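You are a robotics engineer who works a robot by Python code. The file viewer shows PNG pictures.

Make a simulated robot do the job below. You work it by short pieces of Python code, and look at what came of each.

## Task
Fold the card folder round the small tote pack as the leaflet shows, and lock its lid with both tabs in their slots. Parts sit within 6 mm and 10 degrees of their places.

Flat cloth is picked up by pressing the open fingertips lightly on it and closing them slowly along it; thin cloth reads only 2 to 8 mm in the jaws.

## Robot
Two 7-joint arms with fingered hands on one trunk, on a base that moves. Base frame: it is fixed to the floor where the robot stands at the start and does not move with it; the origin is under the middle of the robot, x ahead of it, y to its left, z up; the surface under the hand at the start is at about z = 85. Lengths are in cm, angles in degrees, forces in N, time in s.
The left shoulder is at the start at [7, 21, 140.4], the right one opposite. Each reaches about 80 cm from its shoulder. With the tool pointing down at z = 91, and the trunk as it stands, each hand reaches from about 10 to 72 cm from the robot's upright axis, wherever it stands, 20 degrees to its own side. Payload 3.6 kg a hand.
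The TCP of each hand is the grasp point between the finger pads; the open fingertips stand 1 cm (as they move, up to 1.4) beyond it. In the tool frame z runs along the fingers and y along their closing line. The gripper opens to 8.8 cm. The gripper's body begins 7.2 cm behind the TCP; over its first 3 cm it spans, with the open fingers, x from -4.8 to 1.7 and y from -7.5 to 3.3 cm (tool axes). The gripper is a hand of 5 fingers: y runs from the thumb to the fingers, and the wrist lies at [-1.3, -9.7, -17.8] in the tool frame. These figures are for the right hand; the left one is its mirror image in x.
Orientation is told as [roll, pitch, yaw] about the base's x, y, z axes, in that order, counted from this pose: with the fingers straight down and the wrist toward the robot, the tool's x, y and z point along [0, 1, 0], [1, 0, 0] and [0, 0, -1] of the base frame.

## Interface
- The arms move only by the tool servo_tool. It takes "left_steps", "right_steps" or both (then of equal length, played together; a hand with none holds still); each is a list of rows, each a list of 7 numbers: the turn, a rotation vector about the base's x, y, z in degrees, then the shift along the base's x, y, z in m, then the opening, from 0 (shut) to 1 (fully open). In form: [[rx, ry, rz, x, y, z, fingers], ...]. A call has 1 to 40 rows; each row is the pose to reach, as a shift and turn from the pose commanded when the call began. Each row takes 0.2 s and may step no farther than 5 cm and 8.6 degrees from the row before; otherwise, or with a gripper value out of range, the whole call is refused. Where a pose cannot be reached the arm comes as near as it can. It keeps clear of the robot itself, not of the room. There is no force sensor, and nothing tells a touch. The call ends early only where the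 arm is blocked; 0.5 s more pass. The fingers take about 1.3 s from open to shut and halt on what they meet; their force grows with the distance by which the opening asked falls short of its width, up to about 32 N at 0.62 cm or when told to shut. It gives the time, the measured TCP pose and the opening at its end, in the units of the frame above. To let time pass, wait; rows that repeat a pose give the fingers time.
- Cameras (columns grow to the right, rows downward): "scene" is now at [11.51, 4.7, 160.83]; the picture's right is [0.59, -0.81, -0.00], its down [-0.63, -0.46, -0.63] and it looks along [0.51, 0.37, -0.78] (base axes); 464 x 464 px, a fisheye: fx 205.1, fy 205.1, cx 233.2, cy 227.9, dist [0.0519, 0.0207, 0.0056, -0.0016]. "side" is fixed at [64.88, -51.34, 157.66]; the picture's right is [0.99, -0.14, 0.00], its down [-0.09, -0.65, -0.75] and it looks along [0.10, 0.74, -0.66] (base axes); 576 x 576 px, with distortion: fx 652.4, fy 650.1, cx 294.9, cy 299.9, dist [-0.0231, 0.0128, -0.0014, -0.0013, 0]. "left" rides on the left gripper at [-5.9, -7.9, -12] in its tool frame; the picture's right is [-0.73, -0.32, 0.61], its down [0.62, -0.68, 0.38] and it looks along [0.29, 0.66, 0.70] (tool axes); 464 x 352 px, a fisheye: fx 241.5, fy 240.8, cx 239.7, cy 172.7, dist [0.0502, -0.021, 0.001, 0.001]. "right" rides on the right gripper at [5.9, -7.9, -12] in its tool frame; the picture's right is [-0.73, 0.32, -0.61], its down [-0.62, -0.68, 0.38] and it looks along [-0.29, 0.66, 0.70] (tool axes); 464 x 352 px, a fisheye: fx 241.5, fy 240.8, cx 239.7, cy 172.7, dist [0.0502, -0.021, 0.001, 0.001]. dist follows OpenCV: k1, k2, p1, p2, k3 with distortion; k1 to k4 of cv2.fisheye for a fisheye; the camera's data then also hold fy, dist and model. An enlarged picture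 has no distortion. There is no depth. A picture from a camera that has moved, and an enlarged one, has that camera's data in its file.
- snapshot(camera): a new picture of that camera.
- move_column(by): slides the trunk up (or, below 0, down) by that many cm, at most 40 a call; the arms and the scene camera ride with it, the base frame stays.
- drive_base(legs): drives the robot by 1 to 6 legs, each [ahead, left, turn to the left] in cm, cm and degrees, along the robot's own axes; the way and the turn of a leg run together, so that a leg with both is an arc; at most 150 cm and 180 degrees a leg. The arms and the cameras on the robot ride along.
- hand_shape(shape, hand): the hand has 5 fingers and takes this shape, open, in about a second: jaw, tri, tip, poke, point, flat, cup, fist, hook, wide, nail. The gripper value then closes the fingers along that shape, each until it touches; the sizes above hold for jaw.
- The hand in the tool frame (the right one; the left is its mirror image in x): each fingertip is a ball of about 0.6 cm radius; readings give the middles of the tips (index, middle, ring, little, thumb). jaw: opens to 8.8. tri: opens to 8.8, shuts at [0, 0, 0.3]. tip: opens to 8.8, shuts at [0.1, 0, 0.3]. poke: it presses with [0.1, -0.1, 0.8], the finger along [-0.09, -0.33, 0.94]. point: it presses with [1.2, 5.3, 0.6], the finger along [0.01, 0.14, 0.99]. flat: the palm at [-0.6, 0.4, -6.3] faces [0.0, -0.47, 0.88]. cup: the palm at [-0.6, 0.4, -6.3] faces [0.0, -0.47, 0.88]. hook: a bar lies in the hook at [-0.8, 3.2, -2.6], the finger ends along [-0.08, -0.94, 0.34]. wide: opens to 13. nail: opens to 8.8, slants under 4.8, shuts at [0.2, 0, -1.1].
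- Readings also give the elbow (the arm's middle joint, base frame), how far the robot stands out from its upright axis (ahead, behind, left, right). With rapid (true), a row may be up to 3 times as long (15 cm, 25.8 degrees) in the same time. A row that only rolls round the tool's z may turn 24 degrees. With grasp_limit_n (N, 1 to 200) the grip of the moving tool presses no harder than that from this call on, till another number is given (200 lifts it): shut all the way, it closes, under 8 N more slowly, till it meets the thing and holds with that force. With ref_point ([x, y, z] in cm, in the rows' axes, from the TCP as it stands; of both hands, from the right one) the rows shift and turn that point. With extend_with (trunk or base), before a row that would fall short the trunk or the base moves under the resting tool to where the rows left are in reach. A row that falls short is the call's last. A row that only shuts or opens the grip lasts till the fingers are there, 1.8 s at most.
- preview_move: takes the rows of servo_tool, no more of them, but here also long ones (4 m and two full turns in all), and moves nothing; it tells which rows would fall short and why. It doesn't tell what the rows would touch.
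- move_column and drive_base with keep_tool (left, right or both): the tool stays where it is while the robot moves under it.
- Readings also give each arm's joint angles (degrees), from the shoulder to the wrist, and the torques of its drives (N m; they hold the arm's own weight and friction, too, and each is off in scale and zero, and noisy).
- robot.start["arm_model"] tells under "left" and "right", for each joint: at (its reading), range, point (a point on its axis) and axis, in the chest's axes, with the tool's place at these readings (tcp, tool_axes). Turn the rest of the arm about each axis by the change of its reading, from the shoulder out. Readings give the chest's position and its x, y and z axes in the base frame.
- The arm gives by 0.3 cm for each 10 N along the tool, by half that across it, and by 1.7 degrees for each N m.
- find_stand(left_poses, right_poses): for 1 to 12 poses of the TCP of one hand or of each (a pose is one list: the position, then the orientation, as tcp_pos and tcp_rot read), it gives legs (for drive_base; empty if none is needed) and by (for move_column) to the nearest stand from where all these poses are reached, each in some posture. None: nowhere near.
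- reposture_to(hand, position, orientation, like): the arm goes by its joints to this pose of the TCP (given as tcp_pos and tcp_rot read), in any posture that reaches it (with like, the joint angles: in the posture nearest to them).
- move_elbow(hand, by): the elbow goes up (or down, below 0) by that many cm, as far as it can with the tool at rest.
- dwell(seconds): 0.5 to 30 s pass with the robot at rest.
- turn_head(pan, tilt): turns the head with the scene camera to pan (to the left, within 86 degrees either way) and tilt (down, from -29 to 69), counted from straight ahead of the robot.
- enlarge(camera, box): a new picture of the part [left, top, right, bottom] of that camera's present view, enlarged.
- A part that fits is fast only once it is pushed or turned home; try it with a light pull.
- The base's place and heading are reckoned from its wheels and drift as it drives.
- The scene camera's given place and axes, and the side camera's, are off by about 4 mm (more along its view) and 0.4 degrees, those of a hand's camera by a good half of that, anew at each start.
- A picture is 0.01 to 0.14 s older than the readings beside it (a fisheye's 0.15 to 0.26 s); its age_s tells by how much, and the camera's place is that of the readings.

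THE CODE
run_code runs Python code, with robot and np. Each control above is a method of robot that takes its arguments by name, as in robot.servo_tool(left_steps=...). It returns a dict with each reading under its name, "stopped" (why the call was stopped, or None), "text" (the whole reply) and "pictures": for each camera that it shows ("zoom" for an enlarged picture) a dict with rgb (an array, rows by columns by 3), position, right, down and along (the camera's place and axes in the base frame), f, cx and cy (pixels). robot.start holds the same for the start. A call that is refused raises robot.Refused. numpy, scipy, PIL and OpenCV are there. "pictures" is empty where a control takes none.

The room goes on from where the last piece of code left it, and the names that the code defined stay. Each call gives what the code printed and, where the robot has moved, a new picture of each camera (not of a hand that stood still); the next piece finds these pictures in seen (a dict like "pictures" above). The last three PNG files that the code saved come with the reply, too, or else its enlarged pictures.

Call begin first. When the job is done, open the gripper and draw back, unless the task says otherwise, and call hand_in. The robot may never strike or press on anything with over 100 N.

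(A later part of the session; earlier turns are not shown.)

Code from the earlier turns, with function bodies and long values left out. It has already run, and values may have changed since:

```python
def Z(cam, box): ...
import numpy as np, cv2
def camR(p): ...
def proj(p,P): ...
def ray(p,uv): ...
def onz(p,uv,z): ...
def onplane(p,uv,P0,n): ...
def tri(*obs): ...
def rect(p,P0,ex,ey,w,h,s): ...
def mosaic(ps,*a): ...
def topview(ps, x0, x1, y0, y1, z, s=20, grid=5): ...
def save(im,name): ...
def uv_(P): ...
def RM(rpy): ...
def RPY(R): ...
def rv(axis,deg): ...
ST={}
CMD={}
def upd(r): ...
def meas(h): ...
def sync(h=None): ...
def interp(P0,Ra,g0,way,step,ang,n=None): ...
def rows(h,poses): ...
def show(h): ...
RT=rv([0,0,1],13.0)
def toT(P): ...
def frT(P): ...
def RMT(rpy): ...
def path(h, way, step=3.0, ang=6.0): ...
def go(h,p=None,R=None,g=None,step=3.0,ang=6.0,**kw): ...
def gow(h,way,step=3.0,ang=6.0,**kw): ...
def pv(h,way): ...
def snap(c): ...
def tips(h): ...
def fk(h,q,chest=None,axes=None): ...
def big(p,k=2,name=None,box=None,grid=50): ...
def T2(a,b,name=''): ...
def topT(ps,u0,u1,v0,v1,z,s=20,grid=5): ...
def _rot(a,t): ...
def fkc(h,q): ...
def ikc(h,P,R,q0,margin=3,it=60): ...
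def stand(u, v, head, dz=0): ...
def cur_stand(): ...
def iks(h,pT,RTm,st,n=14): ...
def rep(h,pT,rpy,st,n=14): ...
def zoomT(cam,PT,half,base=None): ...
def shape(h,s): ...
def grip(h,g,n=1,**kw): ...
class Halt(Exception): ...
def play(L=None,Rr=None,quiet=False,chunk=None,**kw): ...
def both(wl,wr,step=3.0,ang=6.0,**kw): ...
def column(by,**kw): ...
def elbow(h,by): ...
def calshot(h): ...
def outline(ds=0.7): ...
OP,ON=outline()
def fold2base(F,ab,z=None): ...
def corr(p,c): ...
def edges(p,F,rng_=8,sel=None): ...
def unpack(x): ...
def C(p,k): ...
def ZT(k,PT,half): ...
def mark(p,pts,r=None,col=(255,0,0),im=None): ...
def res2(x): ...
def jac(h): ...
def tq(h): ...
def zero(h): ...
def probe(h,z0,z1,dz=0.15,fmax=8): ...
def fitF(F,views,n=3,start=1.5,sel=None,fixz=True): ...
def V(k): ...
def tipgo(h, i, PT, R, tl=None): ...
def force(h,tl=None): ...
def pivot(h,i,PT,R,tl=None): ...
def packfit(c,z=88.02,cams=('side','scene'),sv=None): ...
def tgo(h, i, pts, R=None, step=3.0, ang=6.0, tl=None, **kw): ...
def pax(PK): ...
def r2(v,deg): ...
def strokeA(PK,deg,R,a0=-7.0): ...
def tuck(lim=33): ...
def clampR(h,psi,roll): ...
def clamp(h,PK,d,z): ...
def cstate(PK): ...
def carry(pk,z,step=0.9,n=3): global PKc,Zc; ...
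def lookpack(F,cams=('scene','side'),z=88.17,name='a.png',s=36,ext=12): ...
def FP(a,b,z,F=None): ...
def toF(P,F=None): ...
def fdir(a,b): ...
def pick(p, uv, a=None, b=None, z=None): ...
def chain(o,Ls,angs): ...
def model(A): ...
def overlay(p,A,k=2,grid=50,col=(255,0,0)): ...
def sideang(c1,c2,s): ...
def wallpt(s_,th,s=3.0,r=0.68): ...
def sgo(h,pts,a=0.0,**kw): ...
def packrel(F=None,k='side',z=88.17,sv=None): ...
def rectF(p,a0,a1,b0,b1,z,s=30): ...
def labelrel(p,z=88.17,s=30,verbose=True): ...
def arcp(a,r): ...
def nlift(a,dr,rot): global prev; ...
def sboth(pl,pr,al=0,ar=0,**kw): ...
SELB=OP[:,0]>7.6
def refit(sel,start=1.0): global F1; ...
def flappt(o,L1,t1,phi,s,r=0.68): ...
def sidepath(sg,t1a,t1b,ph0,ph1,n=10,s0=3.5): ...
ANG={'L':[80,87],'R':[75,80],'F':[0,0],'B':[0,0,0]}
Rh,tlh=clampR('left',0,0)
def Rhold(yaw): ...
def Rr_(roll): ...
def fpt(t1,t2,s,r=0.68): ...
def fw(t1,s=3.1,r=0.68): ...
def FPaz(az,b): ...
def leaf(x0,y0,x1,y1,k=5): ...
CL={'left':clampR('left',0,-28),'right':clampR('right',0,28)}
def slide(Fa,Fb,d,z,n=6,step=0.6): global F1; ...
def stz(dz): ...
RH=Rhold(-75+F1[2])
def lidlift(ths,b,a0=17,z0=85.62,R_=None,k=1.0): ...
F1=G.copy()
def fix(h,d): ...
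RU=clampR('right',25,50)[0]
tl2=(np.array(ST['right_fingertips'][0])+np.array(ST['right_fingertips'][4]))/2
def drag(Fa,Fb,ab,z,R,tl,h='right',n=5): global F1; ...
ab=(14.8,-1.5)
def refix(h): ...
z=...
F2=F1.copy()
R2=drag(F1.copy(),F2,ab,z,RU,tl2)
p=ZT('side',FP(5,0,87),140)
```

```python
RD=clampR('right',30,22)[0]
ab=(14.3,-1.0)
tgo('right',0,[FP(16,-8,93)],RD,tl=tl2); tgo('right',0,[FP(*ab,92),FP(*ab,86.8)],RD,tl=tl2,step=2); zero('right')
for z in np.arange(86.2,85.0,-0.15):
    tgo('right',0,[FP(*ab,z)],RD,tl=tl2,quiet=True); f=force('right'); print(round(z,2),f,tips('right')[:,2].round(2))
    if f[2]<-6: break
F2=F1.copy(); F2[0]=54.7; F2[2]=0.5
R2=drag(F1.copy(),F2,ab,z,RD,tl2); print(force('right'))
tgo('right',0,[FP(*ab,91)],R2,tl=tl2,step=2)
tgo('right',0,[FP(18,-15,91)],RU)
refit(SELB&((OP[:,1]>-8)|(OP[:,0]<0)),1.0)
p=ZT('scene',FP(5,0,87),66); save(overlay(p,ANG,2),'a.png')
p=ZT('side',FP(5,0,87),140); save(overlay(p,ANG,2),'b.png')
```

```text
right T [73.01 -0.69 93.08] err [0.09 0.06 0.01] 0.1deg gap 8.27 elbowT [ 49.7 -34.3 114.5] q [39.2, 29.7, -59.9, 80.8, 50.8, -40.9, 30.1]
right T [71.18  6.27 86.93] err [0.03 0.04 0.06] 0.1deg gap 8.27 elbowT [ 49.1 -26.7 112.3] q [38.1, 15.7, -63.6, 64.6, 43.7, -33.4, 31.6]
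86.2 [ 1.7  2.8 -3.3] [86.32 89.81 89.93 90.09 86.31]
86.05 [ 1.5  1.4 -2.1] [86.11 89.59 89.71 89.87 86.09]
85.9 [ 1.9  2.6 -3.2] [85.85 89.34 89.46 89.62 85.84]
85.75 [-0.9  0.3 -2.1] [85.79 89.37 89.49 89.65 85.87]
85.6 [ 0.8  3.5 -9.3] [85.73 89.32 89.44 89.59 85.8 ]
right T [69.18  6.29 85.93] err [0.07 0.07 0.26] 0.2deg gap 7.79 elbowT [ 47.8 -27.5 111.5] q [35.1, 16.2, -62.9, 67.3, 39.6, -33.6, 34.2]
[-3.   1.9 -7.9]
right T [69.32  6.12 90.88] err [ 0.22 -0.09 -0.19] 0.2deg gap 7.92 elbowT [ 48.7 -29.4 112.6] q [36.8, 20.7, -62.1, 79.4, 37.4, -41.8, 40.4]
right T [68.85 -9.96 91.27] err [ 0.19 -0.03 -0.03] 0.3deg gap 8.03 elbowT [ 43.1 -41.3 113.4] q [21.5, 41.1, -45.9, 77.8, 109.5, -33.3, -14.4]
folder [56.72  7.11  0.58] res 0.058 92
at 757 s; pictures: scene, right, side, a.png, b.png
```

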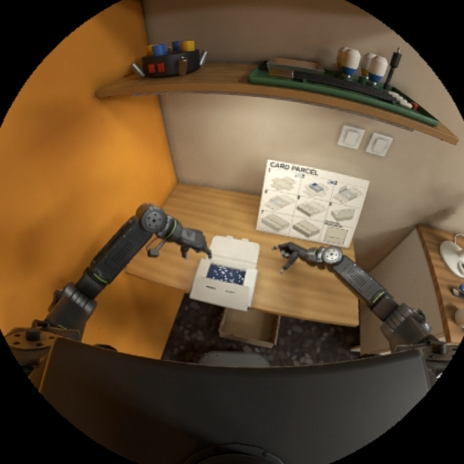

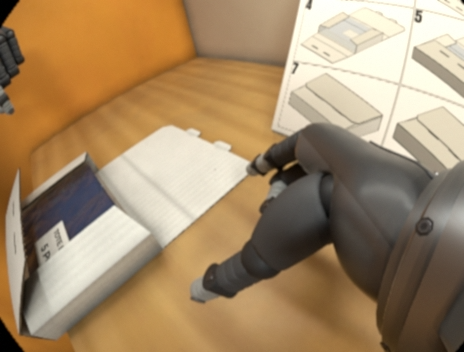

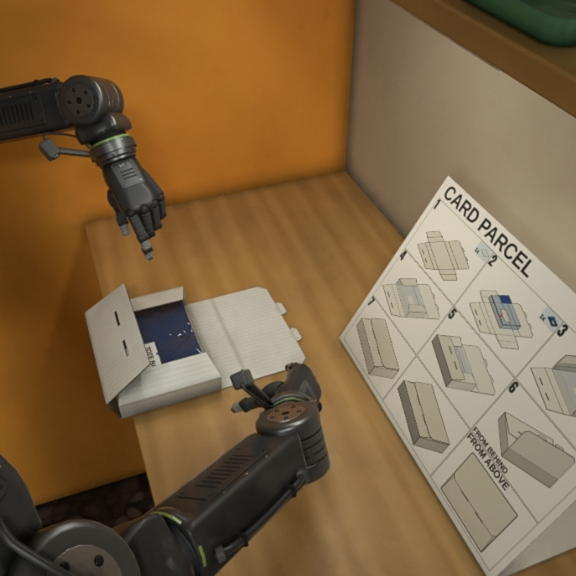

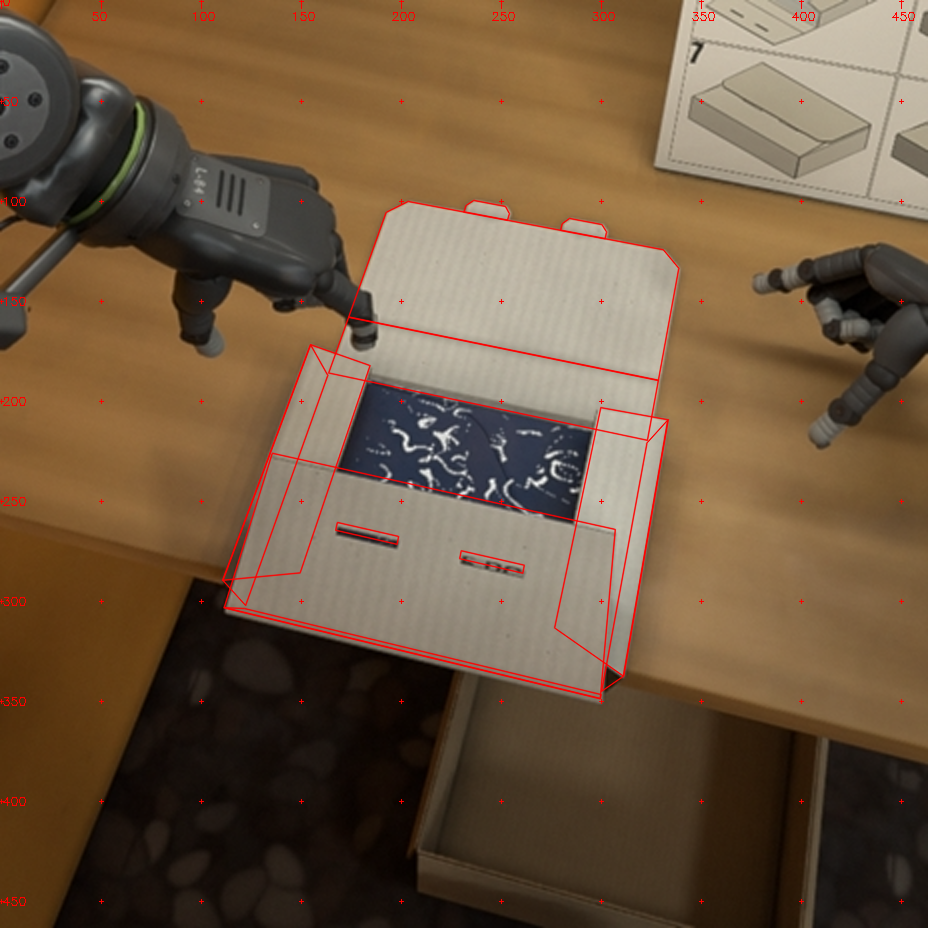

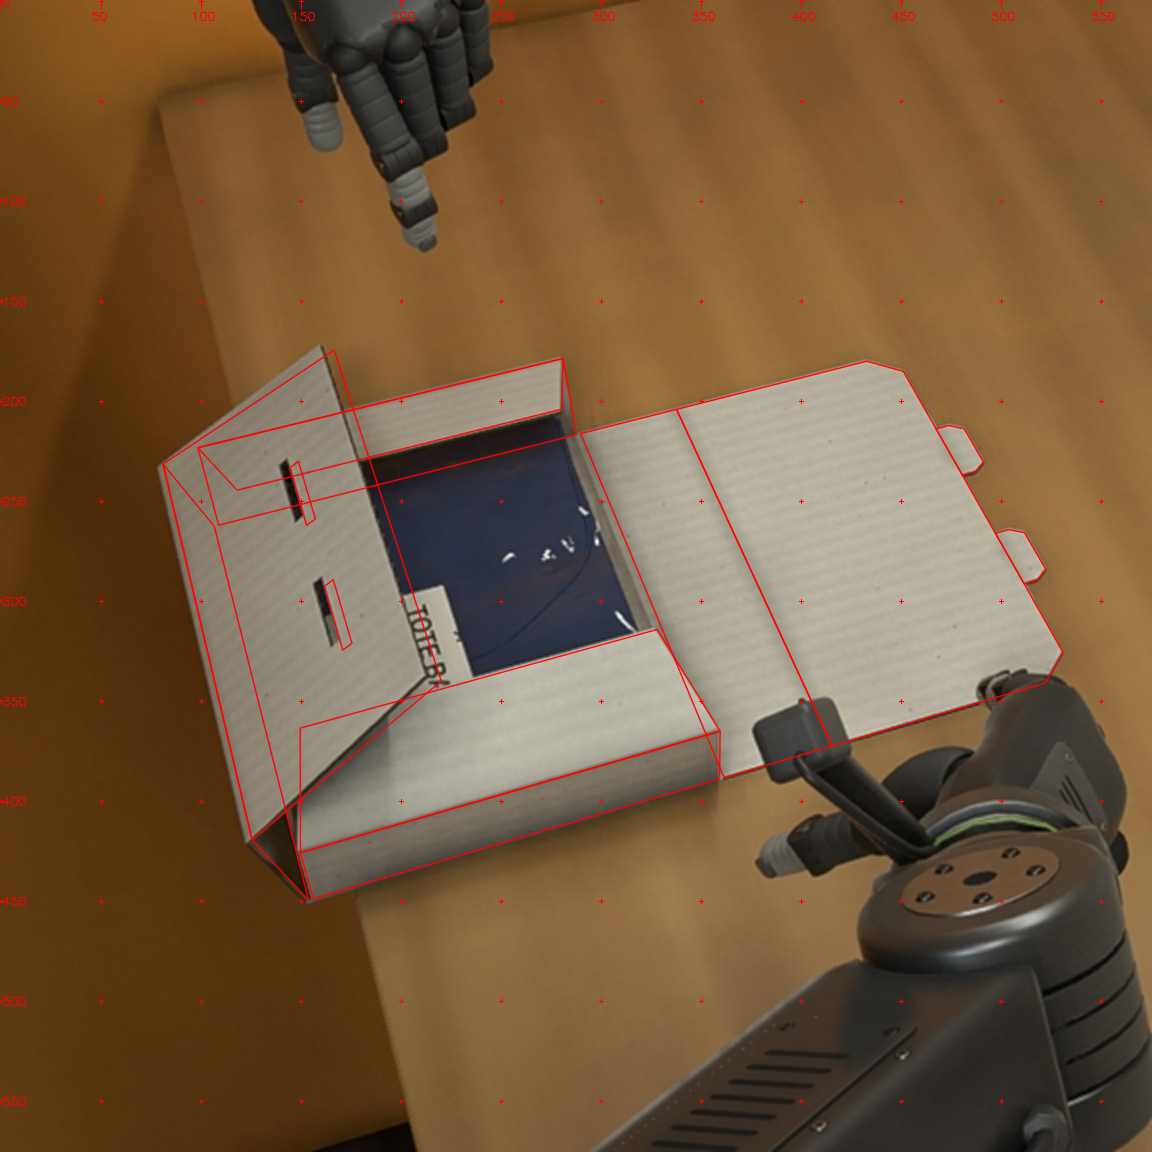

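```python
go('left',toT(CMD['left'][0])+[0,2,3]); column(5); refix('left'); refix('right')
grip('left',1.0)
RL=rv([0,0,1],F1[2])@CL['left'][0]; RR=rv([0,0,1],F1[2])@CL['right'][0]
tgo('left',0,[FP(0,15,98)],RL,tl=CL['left'][1]); tgo('right',0,[FP(0,-15,96)],RR,tl=CL['right'][1])
grip('right',0.8); grip('right',1.0); print(ST['right_fingertips'],ST['left_fingertips'])
sboth([(13,87.2)],[(-13,87.2)]); sboth([(11.6,87.0)],[(-11.6,87.0)]); zero('left'); zero('right')
for d in(11.0,10.7,10.4):
    sboth([(d,87.0)],[(-d,87.0)],quiet=True); print(d,force('left'),force('right'),[toF(t).round(2) for t in tips('left')[[0,4]]],[toF(t).round(2) for t in tips('right')[[0,4]]])
F2=F1.copy(); F2[0]=54.5; F2[2]=0.4
slide(F1.copy(),F2,10.4,87.0)
sboth([(11.0,87.0),(13,87.3)],[(-11.0,87.0),(-13,87.3)],step=1)
sboth([(15,96)],[(-17,92)])
refit(SELB,1.0)
p=ZT('scene',FP(5,0,87),66); save(overlay(p,ANG,2),'a.png')
p=ZT('side',FP(5,0,87),140); save(overlay(p,ANG,2),'b.png')
```

```text
left T [ 57.77  16.96 104.09] err [-0.23 -0.04  0.09] 0.2deg gap 6.2 elbowT [ 29.6  38.  115.9] q [29.7, 42.6, -35.1, 108.2, 78.8, -78.5, -44.9]
chest [18.67, -1.85, 140.29] None
left T [ 57.71  16.94 108.88] err [-0.29 -0.06 -0.12] 0.2deg gap 6.2 elbowT [ 29.8  37.8 120.8] q [29.8, 42.8, -35.5, 108.1, 79.0, -78.2, -44.9]
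right T [68.73 -9.81 96.11] err [ 0.07  0.12 -0.19] 0.2deg gap 8.03 elbowT [ 42.9 -41.  118.4] q [21.8, 41.3, -46.5, 77.5, 110.3, -33.1, -14.8]
fixed left [-0.29 -0.06 -0.12]
left T [ 57.66  17.82 107.43] err [0.09 0.12 0.07] 0.6deg gap 7.6 elbowT [ 28.   39.7 122.4] q [29.3, 48.3, -39.9, 107.7, 81.8, -67.4, -37.7]
Traceback (most recent call last):
  File "code111", line 4, in <module>
    tgo('left',0,[FP(0,15,98)],RL,tl=CL['left'][1]); tgo('right',0,[FP(0,-15,96)],RR,tl=CL['right'][1])
    ~~~^^^^^^^^^^^^^^^^^^^^^^^^^^^^^^^^^^^^^^^^^^^^
  File "code36", line 8, in tgo
    return gow(h,way,step,ang,**kw)
Halt: elbow
at 771 s; pictures: scene, right, left, side
```

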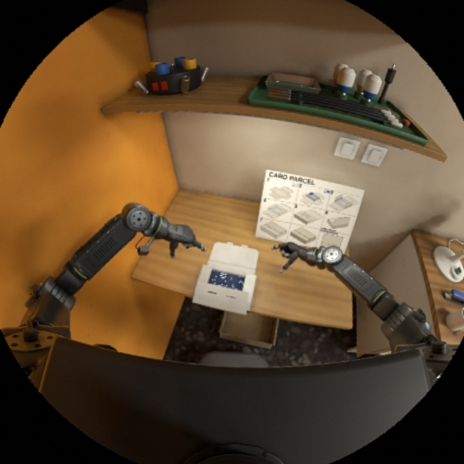

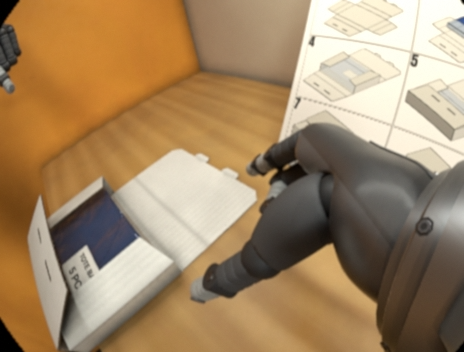

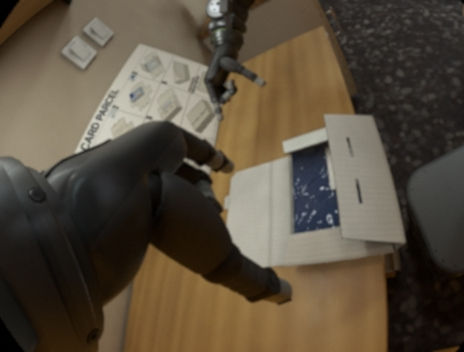

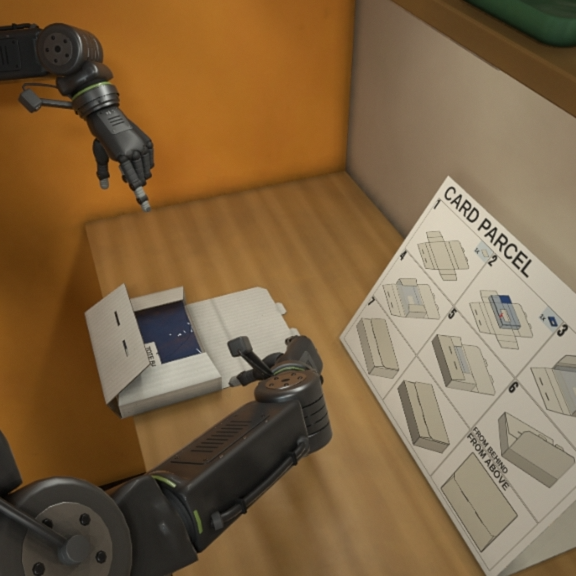

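```python
tuck(33); show('left')
go('left',[58,13,99],None,1.0)
tgo('left',0,[FP(0,8,99)],RL,tl=CL['left'][1]); tgo('left',0,[FP(0,14,96)],RL,tl=CL['left'][1]); tgo('right',0,[FP(0,-15,96)],RR,tl=CL['right'][1])
grip('right',0.8); grip('right',1.0); print(ST['right_fingertips'],ST['left_fingertips'])
sboth([(13,87.2)],[(-13,87.2)]); sboth([(11.6,87.0)],[(-11.6,87.0)]); zero('left'); zero('right')
for d in(11.0,10.7,10.4):
    sboth([(d,87.0)],[(-d,87.0)],quiet=True); print(d,force('left'),force('right'),[toF(t).round(2) for t in tips('left')[[0,4]]],[toF(t).round(2) for t in tips('right')[[0,4]]])
F2=F1.copy(); F2[0]=54.5; F2[2]=0.4
slide(F1.copy(),F2,10.4,87.0)
sboth([(11.0,87.0),(13,87.3)],[(-11.0,87.0),(-13,87.3)],step=1)
sboth([(14,96)],[(-17,92)])
refit(SELB,1.0)
p=ZT('scene',FP(5,0,87),66); save(overlay(p,ANG,2),'a.png')
p=ZT('side',FP(5,0,87),140); save(overlay(p,ANG,2),'b.png')
```

```text
left T [ 57.59  17.71 107.49] err [0.02 0.01 0.13] 0.4deg gap 7.6 elbowT [ 27.4  35.4 117.6] q [19.8, 37.0, -23.3, 107.5, 73.0, -80.6, -41.1]
left T [57.85 13.05 99.09] err [-0.15  0.05  0.09] 0.5deg gap 7.6 elbowT [ 27.2  33.  115.6] q [18.1, 32.2, -33.8, 99.2, 66.4, -68.8, -44.4]
left T [56.75 15.18 99.31] err [-0.04 -0.05  0.1 ] 0.3deg gap 7.6 elbowT [ 17.4  28.2 112.3] q [-5.7, 25.4, -13.4, 112.4, 41.7, -56.4, 15.3]
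left T [56.87 21.4  96.5 ] err [0.14 0.16 0.29] 0.3deg gap 7.6 elbowT [ 17.4  31.3 113.6] q [-4.9, 31.1, -10.6, 102.4, 54.6, -50.4, 4.4]
right T [57.17 -7.92 96.24] err [0.2  0.03 0.11] 0.1deg gap 8.03 elbowT [ 29.  -40.5 113.3] q [-10.8, 31.9, -33.3, 118.9, -1.2, -49.1, 70.2]
[[-0.01, 4.96, 0.18], [-0.71, -0.31, -3.95], [-2.09, -0.68, -4.67], [-3.07, -0.56, -5.18], [-0.01, -5.06, 0.1]] [[0.0, 4.87, 0.17], [0.68, -0.28, -4.02], [2.1, -0.5, -4.69], [2.97, -0.71, -5.17], [0.0, -5.0, 0.17]]
left T [56.92 20.52 87.49] err [0.17 0.29 0.08] 0.2deg gap 7.6 elbowT [ 19.3  28.8 112.3] q [-2.2, 25.7, -15.8, 84.0, 60.4, -39.2, -10.5]
right T [56.86 -5.89 87.14] err [-0.09  0.06 -0.19] 0.3deg gap 8.81 elbowT [ 28.1 -35.9 111.5] q [-9.6, 22.9, -35.7, 98.6, -9.2, -34.8, 71.2]
left T [56.91 19.   87.4 ] err [0.16 0.17 0.19] 0.2deg gap 7.6 elbowT [ 18.8  28.1 112. ] q [-2.5, 24.3, -16.5, 84.8, 57.4, -38.9, -8.4]
right T [57.05 -4.48 87.  ] err [ 0.11  0.08 -0.13] 0.3deg gap 8.81 elbowT [ 27.9 -34.8 111.1] q [-8.9, 20.5, -36.1, 97.0, -10.5, -35.2, 70.9]
11.0 [ 1.4 -0.9 -1.6] [ 1.3  1.5 -1.6] [array([ 5.19, 11.24, 87.26]), array([-4.68, 11.23, 87.06])] [array([  5.12, -10.92,  87.12]), array([ -4.9 , -10.91,  87.08])]
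10.7 [ 0.4 -1.1 -0.8] [ 1.6  1.8 -0.9] [array([ 5.15, 10.87, 87.33]), array([-4.75, 10.92, 87.16])] [array([  5.11, -10.61,  86.97]), array([ -4.91, -10.6 ,  86.92])]
10.4 [-0.1 -1.4  0.9] [ 1.3  2.8 -2.2] [array([ 5.06, 10.63, 87.51]), array([-4.67, 10.68, 87.46])] [array([  5.27, -10.33,  86.99]), array([ -4.76, -10.3 ,  86.9 ])]
left T [54.69 17.62 87.4 ] err [ 0.11 -0.02  0.19] 0.2deg gap 7.27 elbowT [ 16.7  27.4 112.2] q [-7.2, 24.4, -16.3, 89.9, 54.2, -38.1, -5.7]
right T [54.84 -3.38 87.14] err [ 0.17 -0.03  0.01] 0.3deg gap 7.78 elbowT [ 26.8 -34.1 110.8] q [-11.5, 18.8, -36.5, 98.8, -14.6, -36.2, 72.2]
left T [54.63 20.25 87.73] err [0.06 0.02 0.22] 0.2deg gap 7.68 elbowT [ 16.9  29.2 112.8] q [-6.5, 27.5, -15.3, 88.3, 60.1, -38.2, -9.2]
right T [54.8  -5.84 87.51] err [0.11 0.12 0.08] 0.3deg gap 8.79 elbowT [ 26.4 -36.4 111.6] q [-13.3, 22.9, -35.2, 101.6, -12.0, -35.1, 72.1]
left T [54.67 21.32 96.46] err [0.11 0.08 0.25] 0.0deg gap 7.68 elbowT [ 15.4  31.3 114.4] q [-9.6, 32.6, -9.2, 106.0, 54.8, -49.1, 4.8]
right T [ 54.97 -10.06  92.13] err [ 0.24 -0.11  0.  ] 0.4deg gap 8.79 elbowT [ 26.3 -41.1 114.1] q [-16.3, 32.9, -32.7, 113.9, -5.7, -39.8, 72.7]
folder [54.86  7.36 -0.  ] res 0.066 181
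at 803 s; pictures: scene, right, left, side, a.png, b.png
```

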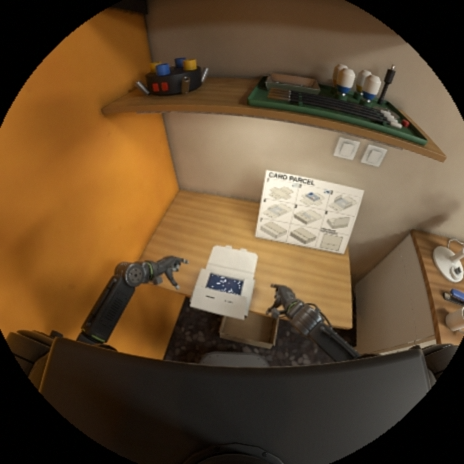

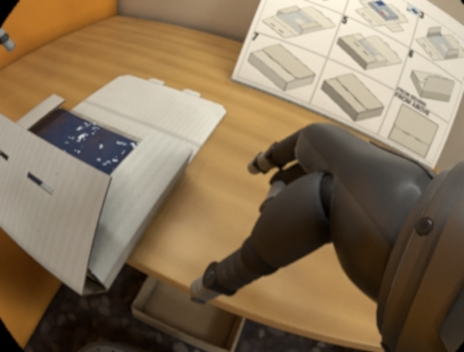

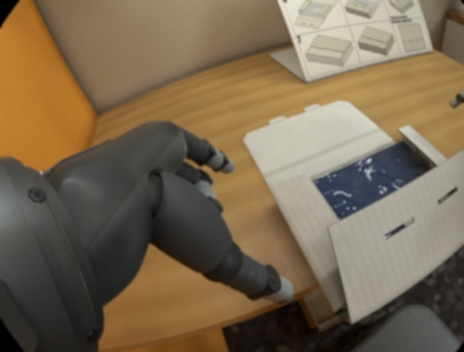

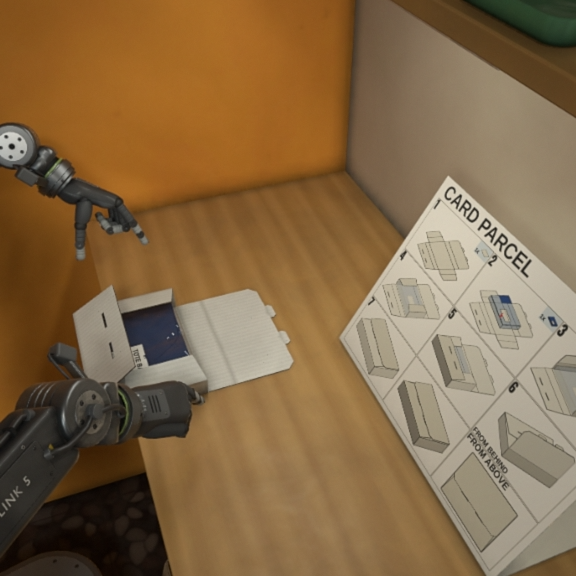

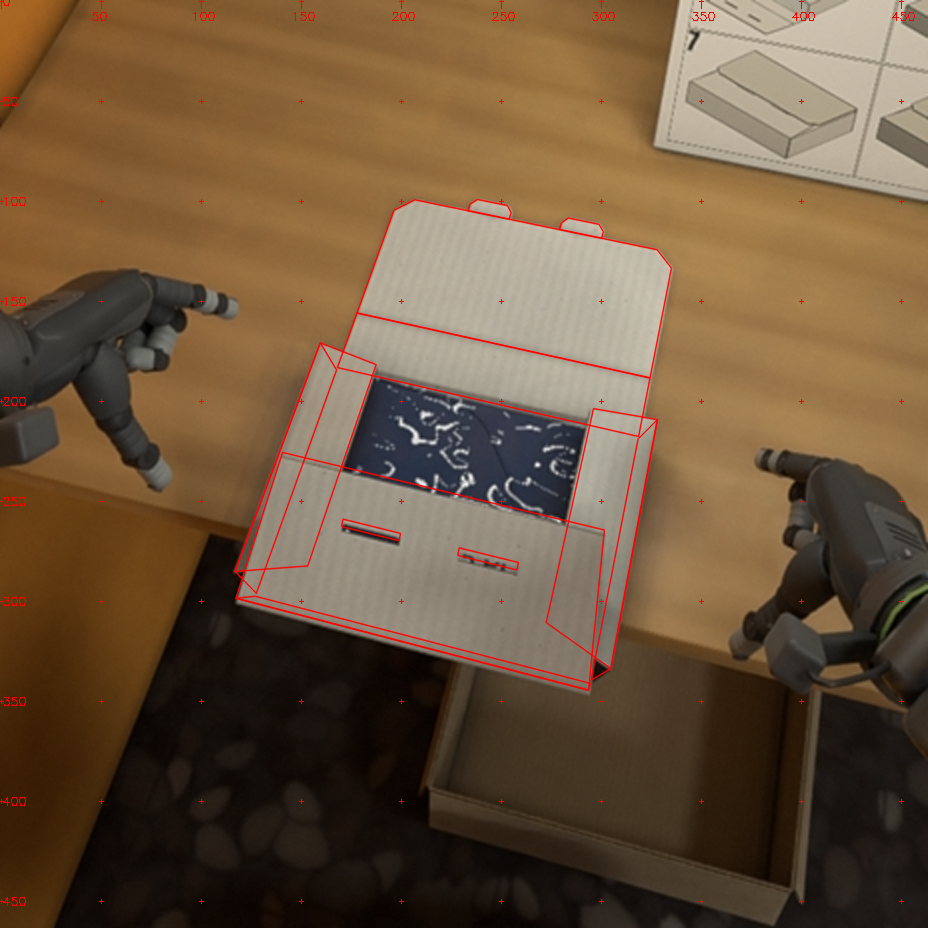

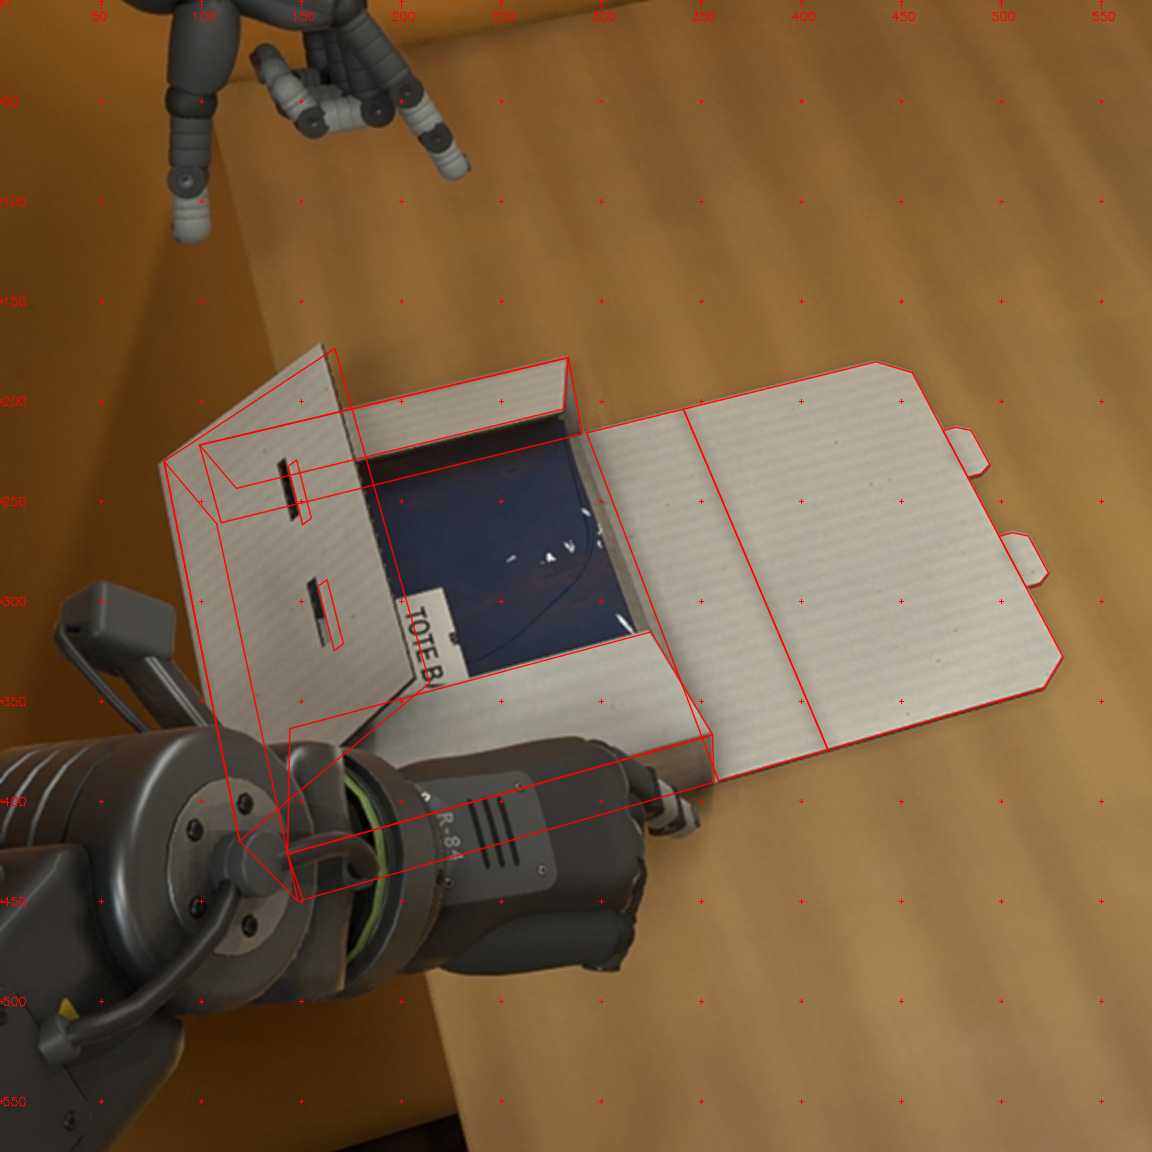

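```python
ANG['F']=[70,77]
RH=Rhold(-75+F1[2]); RH2=Rhold(-90+F1[2]); RU=clampR('right',35,48)[0]
go('left',toT(CMD['left'][0])+[0,-12,4],None,0.68)
tgo('left',0,[FP(-6,0,99)],RH2,tl=tlh)
tgo('right',0,[FP(14,-15,95)],RU)
column(-4); refix('left'); refix('right')
tgo('right',0,[FP(17.3,-12,89),FP(17.3,-11.6,87.0)],RU); zero('right')
tgo('right',0,[FP(17.3,-11.6,86.45)],RU); print(force('right'),tips('right')[:,2].round(2))
tgo('left',0,[FP(-8.6,0,94),FP(-8.6,0,90.6)],RH2,tl=tlh,step=1.5); zero('left'); print([toF(t).round(2) for t in tips('left')])
p=ZT('scene',FP(5,0,87),66); save(overlay(p,ANG,2),'a.png')
p=ZT('side',FP(5,0,87),140); save(overlay(p,ANG,2),'b.png')
```

```text
left T [ 54.85   9.31 100.4 ] err [0.29 0.08 0.19] 0.0deg gap 6.18 elbowT [ 16.4  24.7 111. ] q [-9.0, 19.7, -18.2, 119.4, 29.9, -59.4, 21.8]
left T [48.95  7.18 99.33] err [ 0.09 -0.15  0.06] 0.6deg gap 6.2 elbowT [ 27.   34.7 117.2] q [20.2, 37.9, -50.0, 112.9, 68.3, -70.8, -52.1]
right T [ 64.89 -10.51  95.19] err [-0.01  0.01  0.11] 0.2deg gap 8.77 elbowT [ 54.9 -39.2 131.4] q [73.8, 41.0, -138.1, 79.8, 50.6, 30.1, 80.2]
chest [18.73, -1.85, 136.3] None
left T [48.86  7.36 95.36] err [0.   0.02 0.09] 0.3deg gap 6.2 elbowT [ 26.6  35.1 113.3] q [20.4, 38.2, -50.5, 113.1, 68.3, -70.3, -51.8]
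right T [ 64.86 -10.45  91.12] err [-0.03  0.06  0.04] 0.2deg gap 8.77 elbowT [ 54.7 -38.8 127.4] q [73.5, 41.0, -137.8, 79.5, 50.3, 30.1, 80.4]
right T [68.31 -7.4  87.21] err [ 0.11 -0.28  0.13] 0.1deg gap 8.77 elbowT [ 54.6 -33.6 122.4] q [63.6, 30.8, -130.0, 59.0, 39.6, 34.0, 93.6]
right T [68.22 -7.19 86.67] err [ 0.03 -0.08  0.14] 0.1deg gap 8.77 elbowT [ 54.4 -33.4 122.1] q [62.7, 30.1, -129.8, 57.7, 39.6, 34.5, 93.6]
[ 0.6  0.6 -0.7] [86.6  88.78 88.23 87.91 86.59]
left T [46.2   7.06 90.88] err [-0.06 -0.28  0.01] 0.5deg gap 6.2 elbowT [ 23.7  33.9 111.6] q [12.6, 37.3, -49.4, 110.4, 64.0, -66.7, -57.0]
[array([-8.68, -3.87, 90.52]), array([-7.94, -0.  , 94.89]), array([-6.5 ,  0.35, 95.44]), array([-5.64,  0.44, 96.02]), array([-8.71,  3.26, 90.64])]
at 821 s; pictures: scene, right, left, side, a.png, b.png
```

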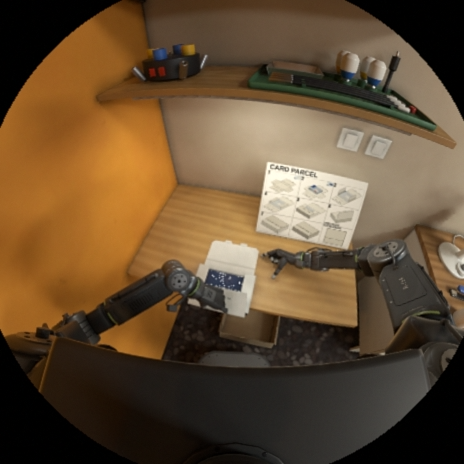

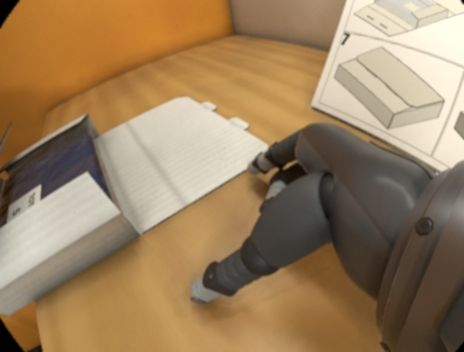

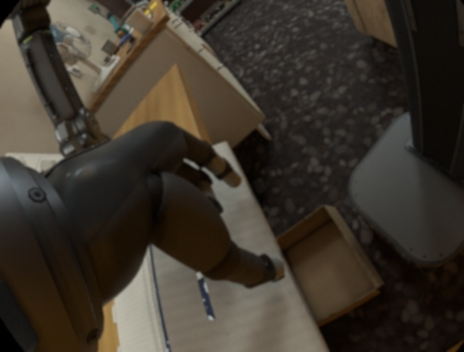

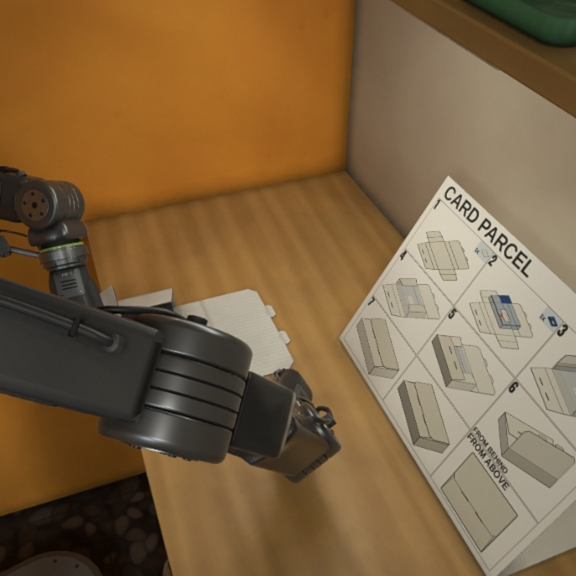

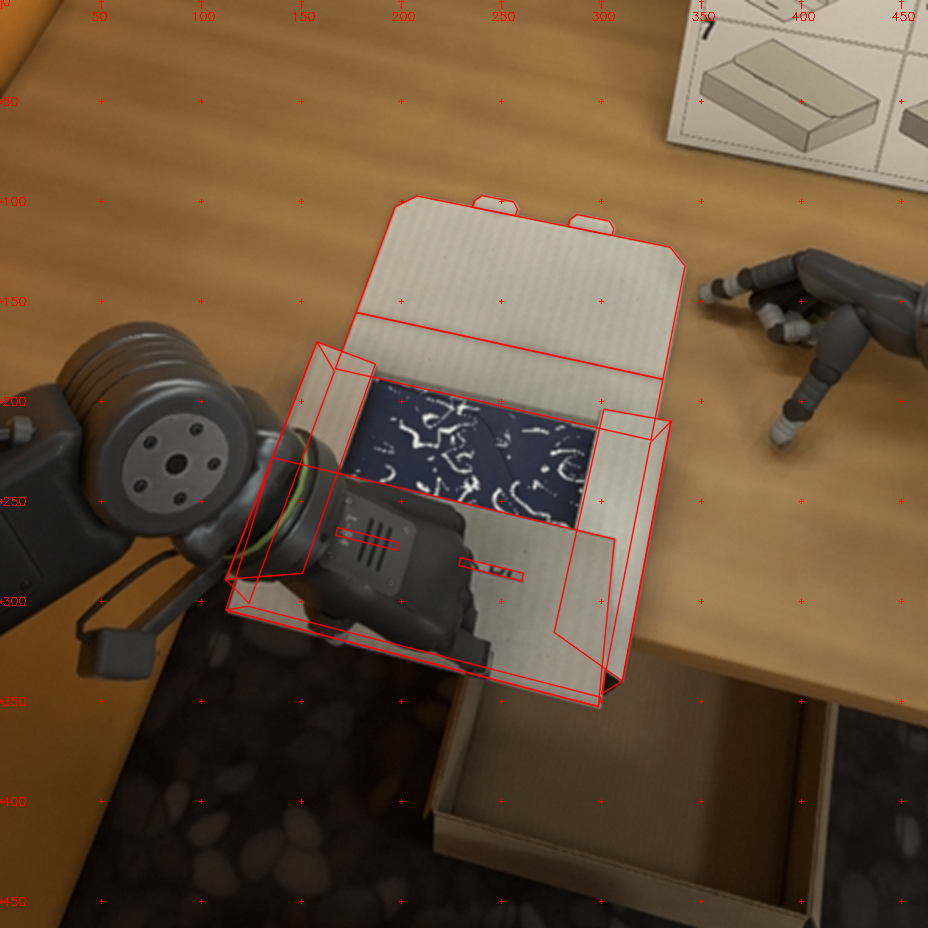

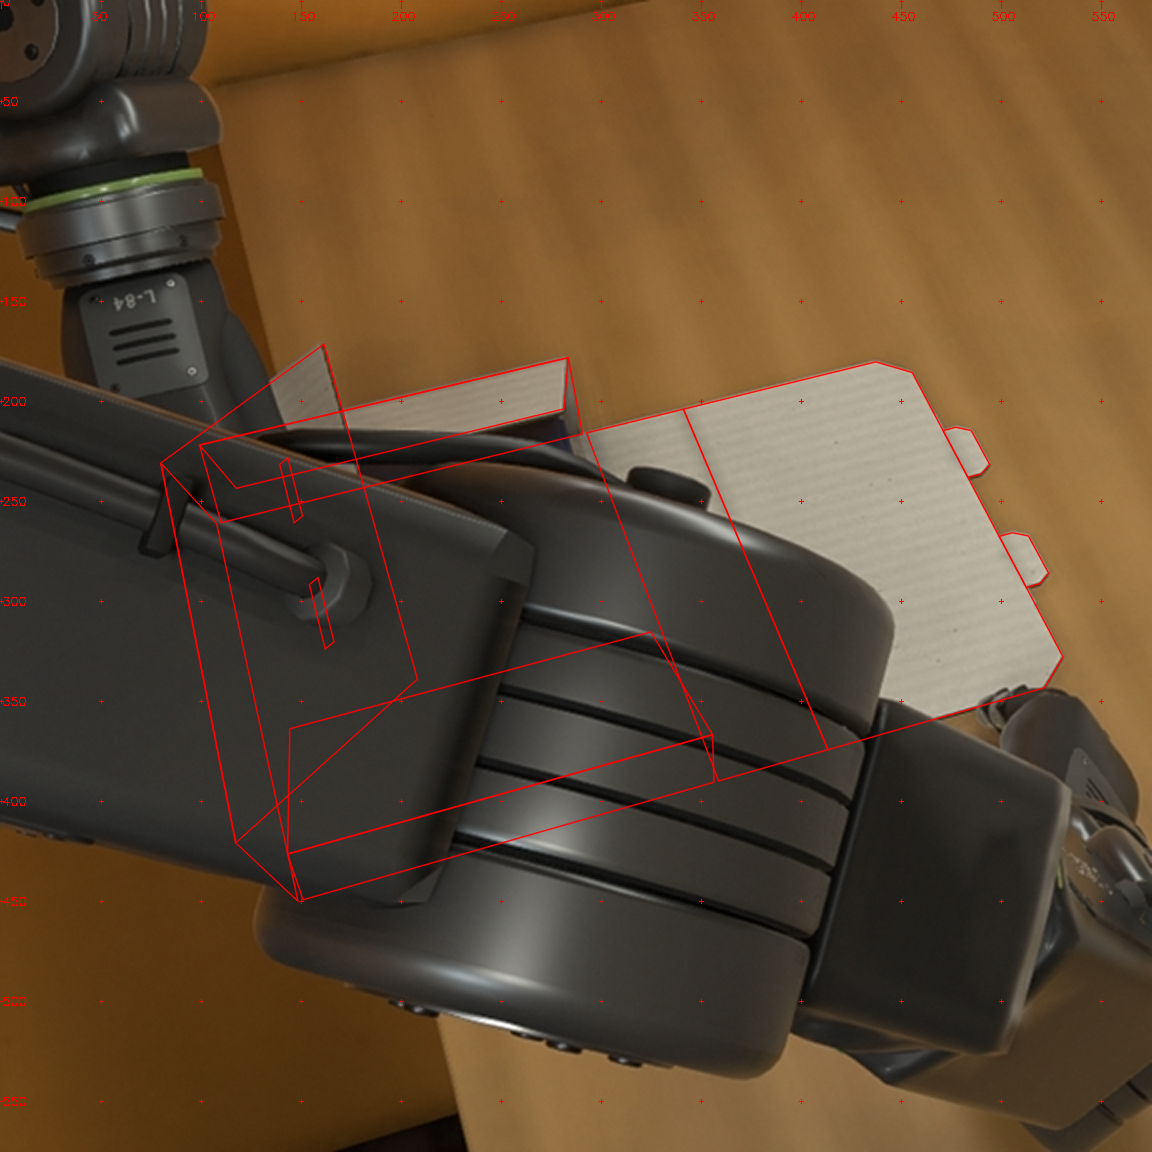

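```python
for a,z in((-8.4,90.0),(-8.4,89.7),(-8.5,89.45),(-8.65,89.2),(-8.8,88.95)):
    tgo('left',0,[FP(a,0.2,z)],RH2,tl=tlh,quiet=True); print(a,z,force('left'),[toF(t).round(2) for t in tips('left')[[0,4]]])
p=V('right'); save(overlay(p,ANG,2),'a.png')
p=ZT('side',FP(5,0,87),140); save(overlay(p,ANG,2),'b.png')
p=ZT('scene',FP(5,0,87),66); save(overlay(p,ANG,2),'c.png')
```

```text
-8.4 90.0 [-0.9 -0.4 -0.5] [array([-8.49, -3.59, 90.04]), array([-8.52,  3.54, 90.16])]
-8.4 89.7 [-0.5 -0.  -1.6] [array([-8.5 , -3.62, 89.74]), array([-8.52,  3.51, 89.86])]
-8.5 89.45 [ 1.   0.5 -3.3] [array([-8.42, -3.51, 89.61]), array([-8.57,  3.68, 89.8 ])]
-8.65 89.2 [ 0.5  0.8 -2.1] [array([-8.71, -3.46, 89.39]), array([-8.77,  3.77, 89.44])]
-8.8 88.95 [ 0.9  0.1 -3. ] [array([-8.62, -3.08, 89.06]), array([-8.68,  3.76, 89.18])]
at 826 s; pictures: scene, left, side, a.png, b.png, c.png
```

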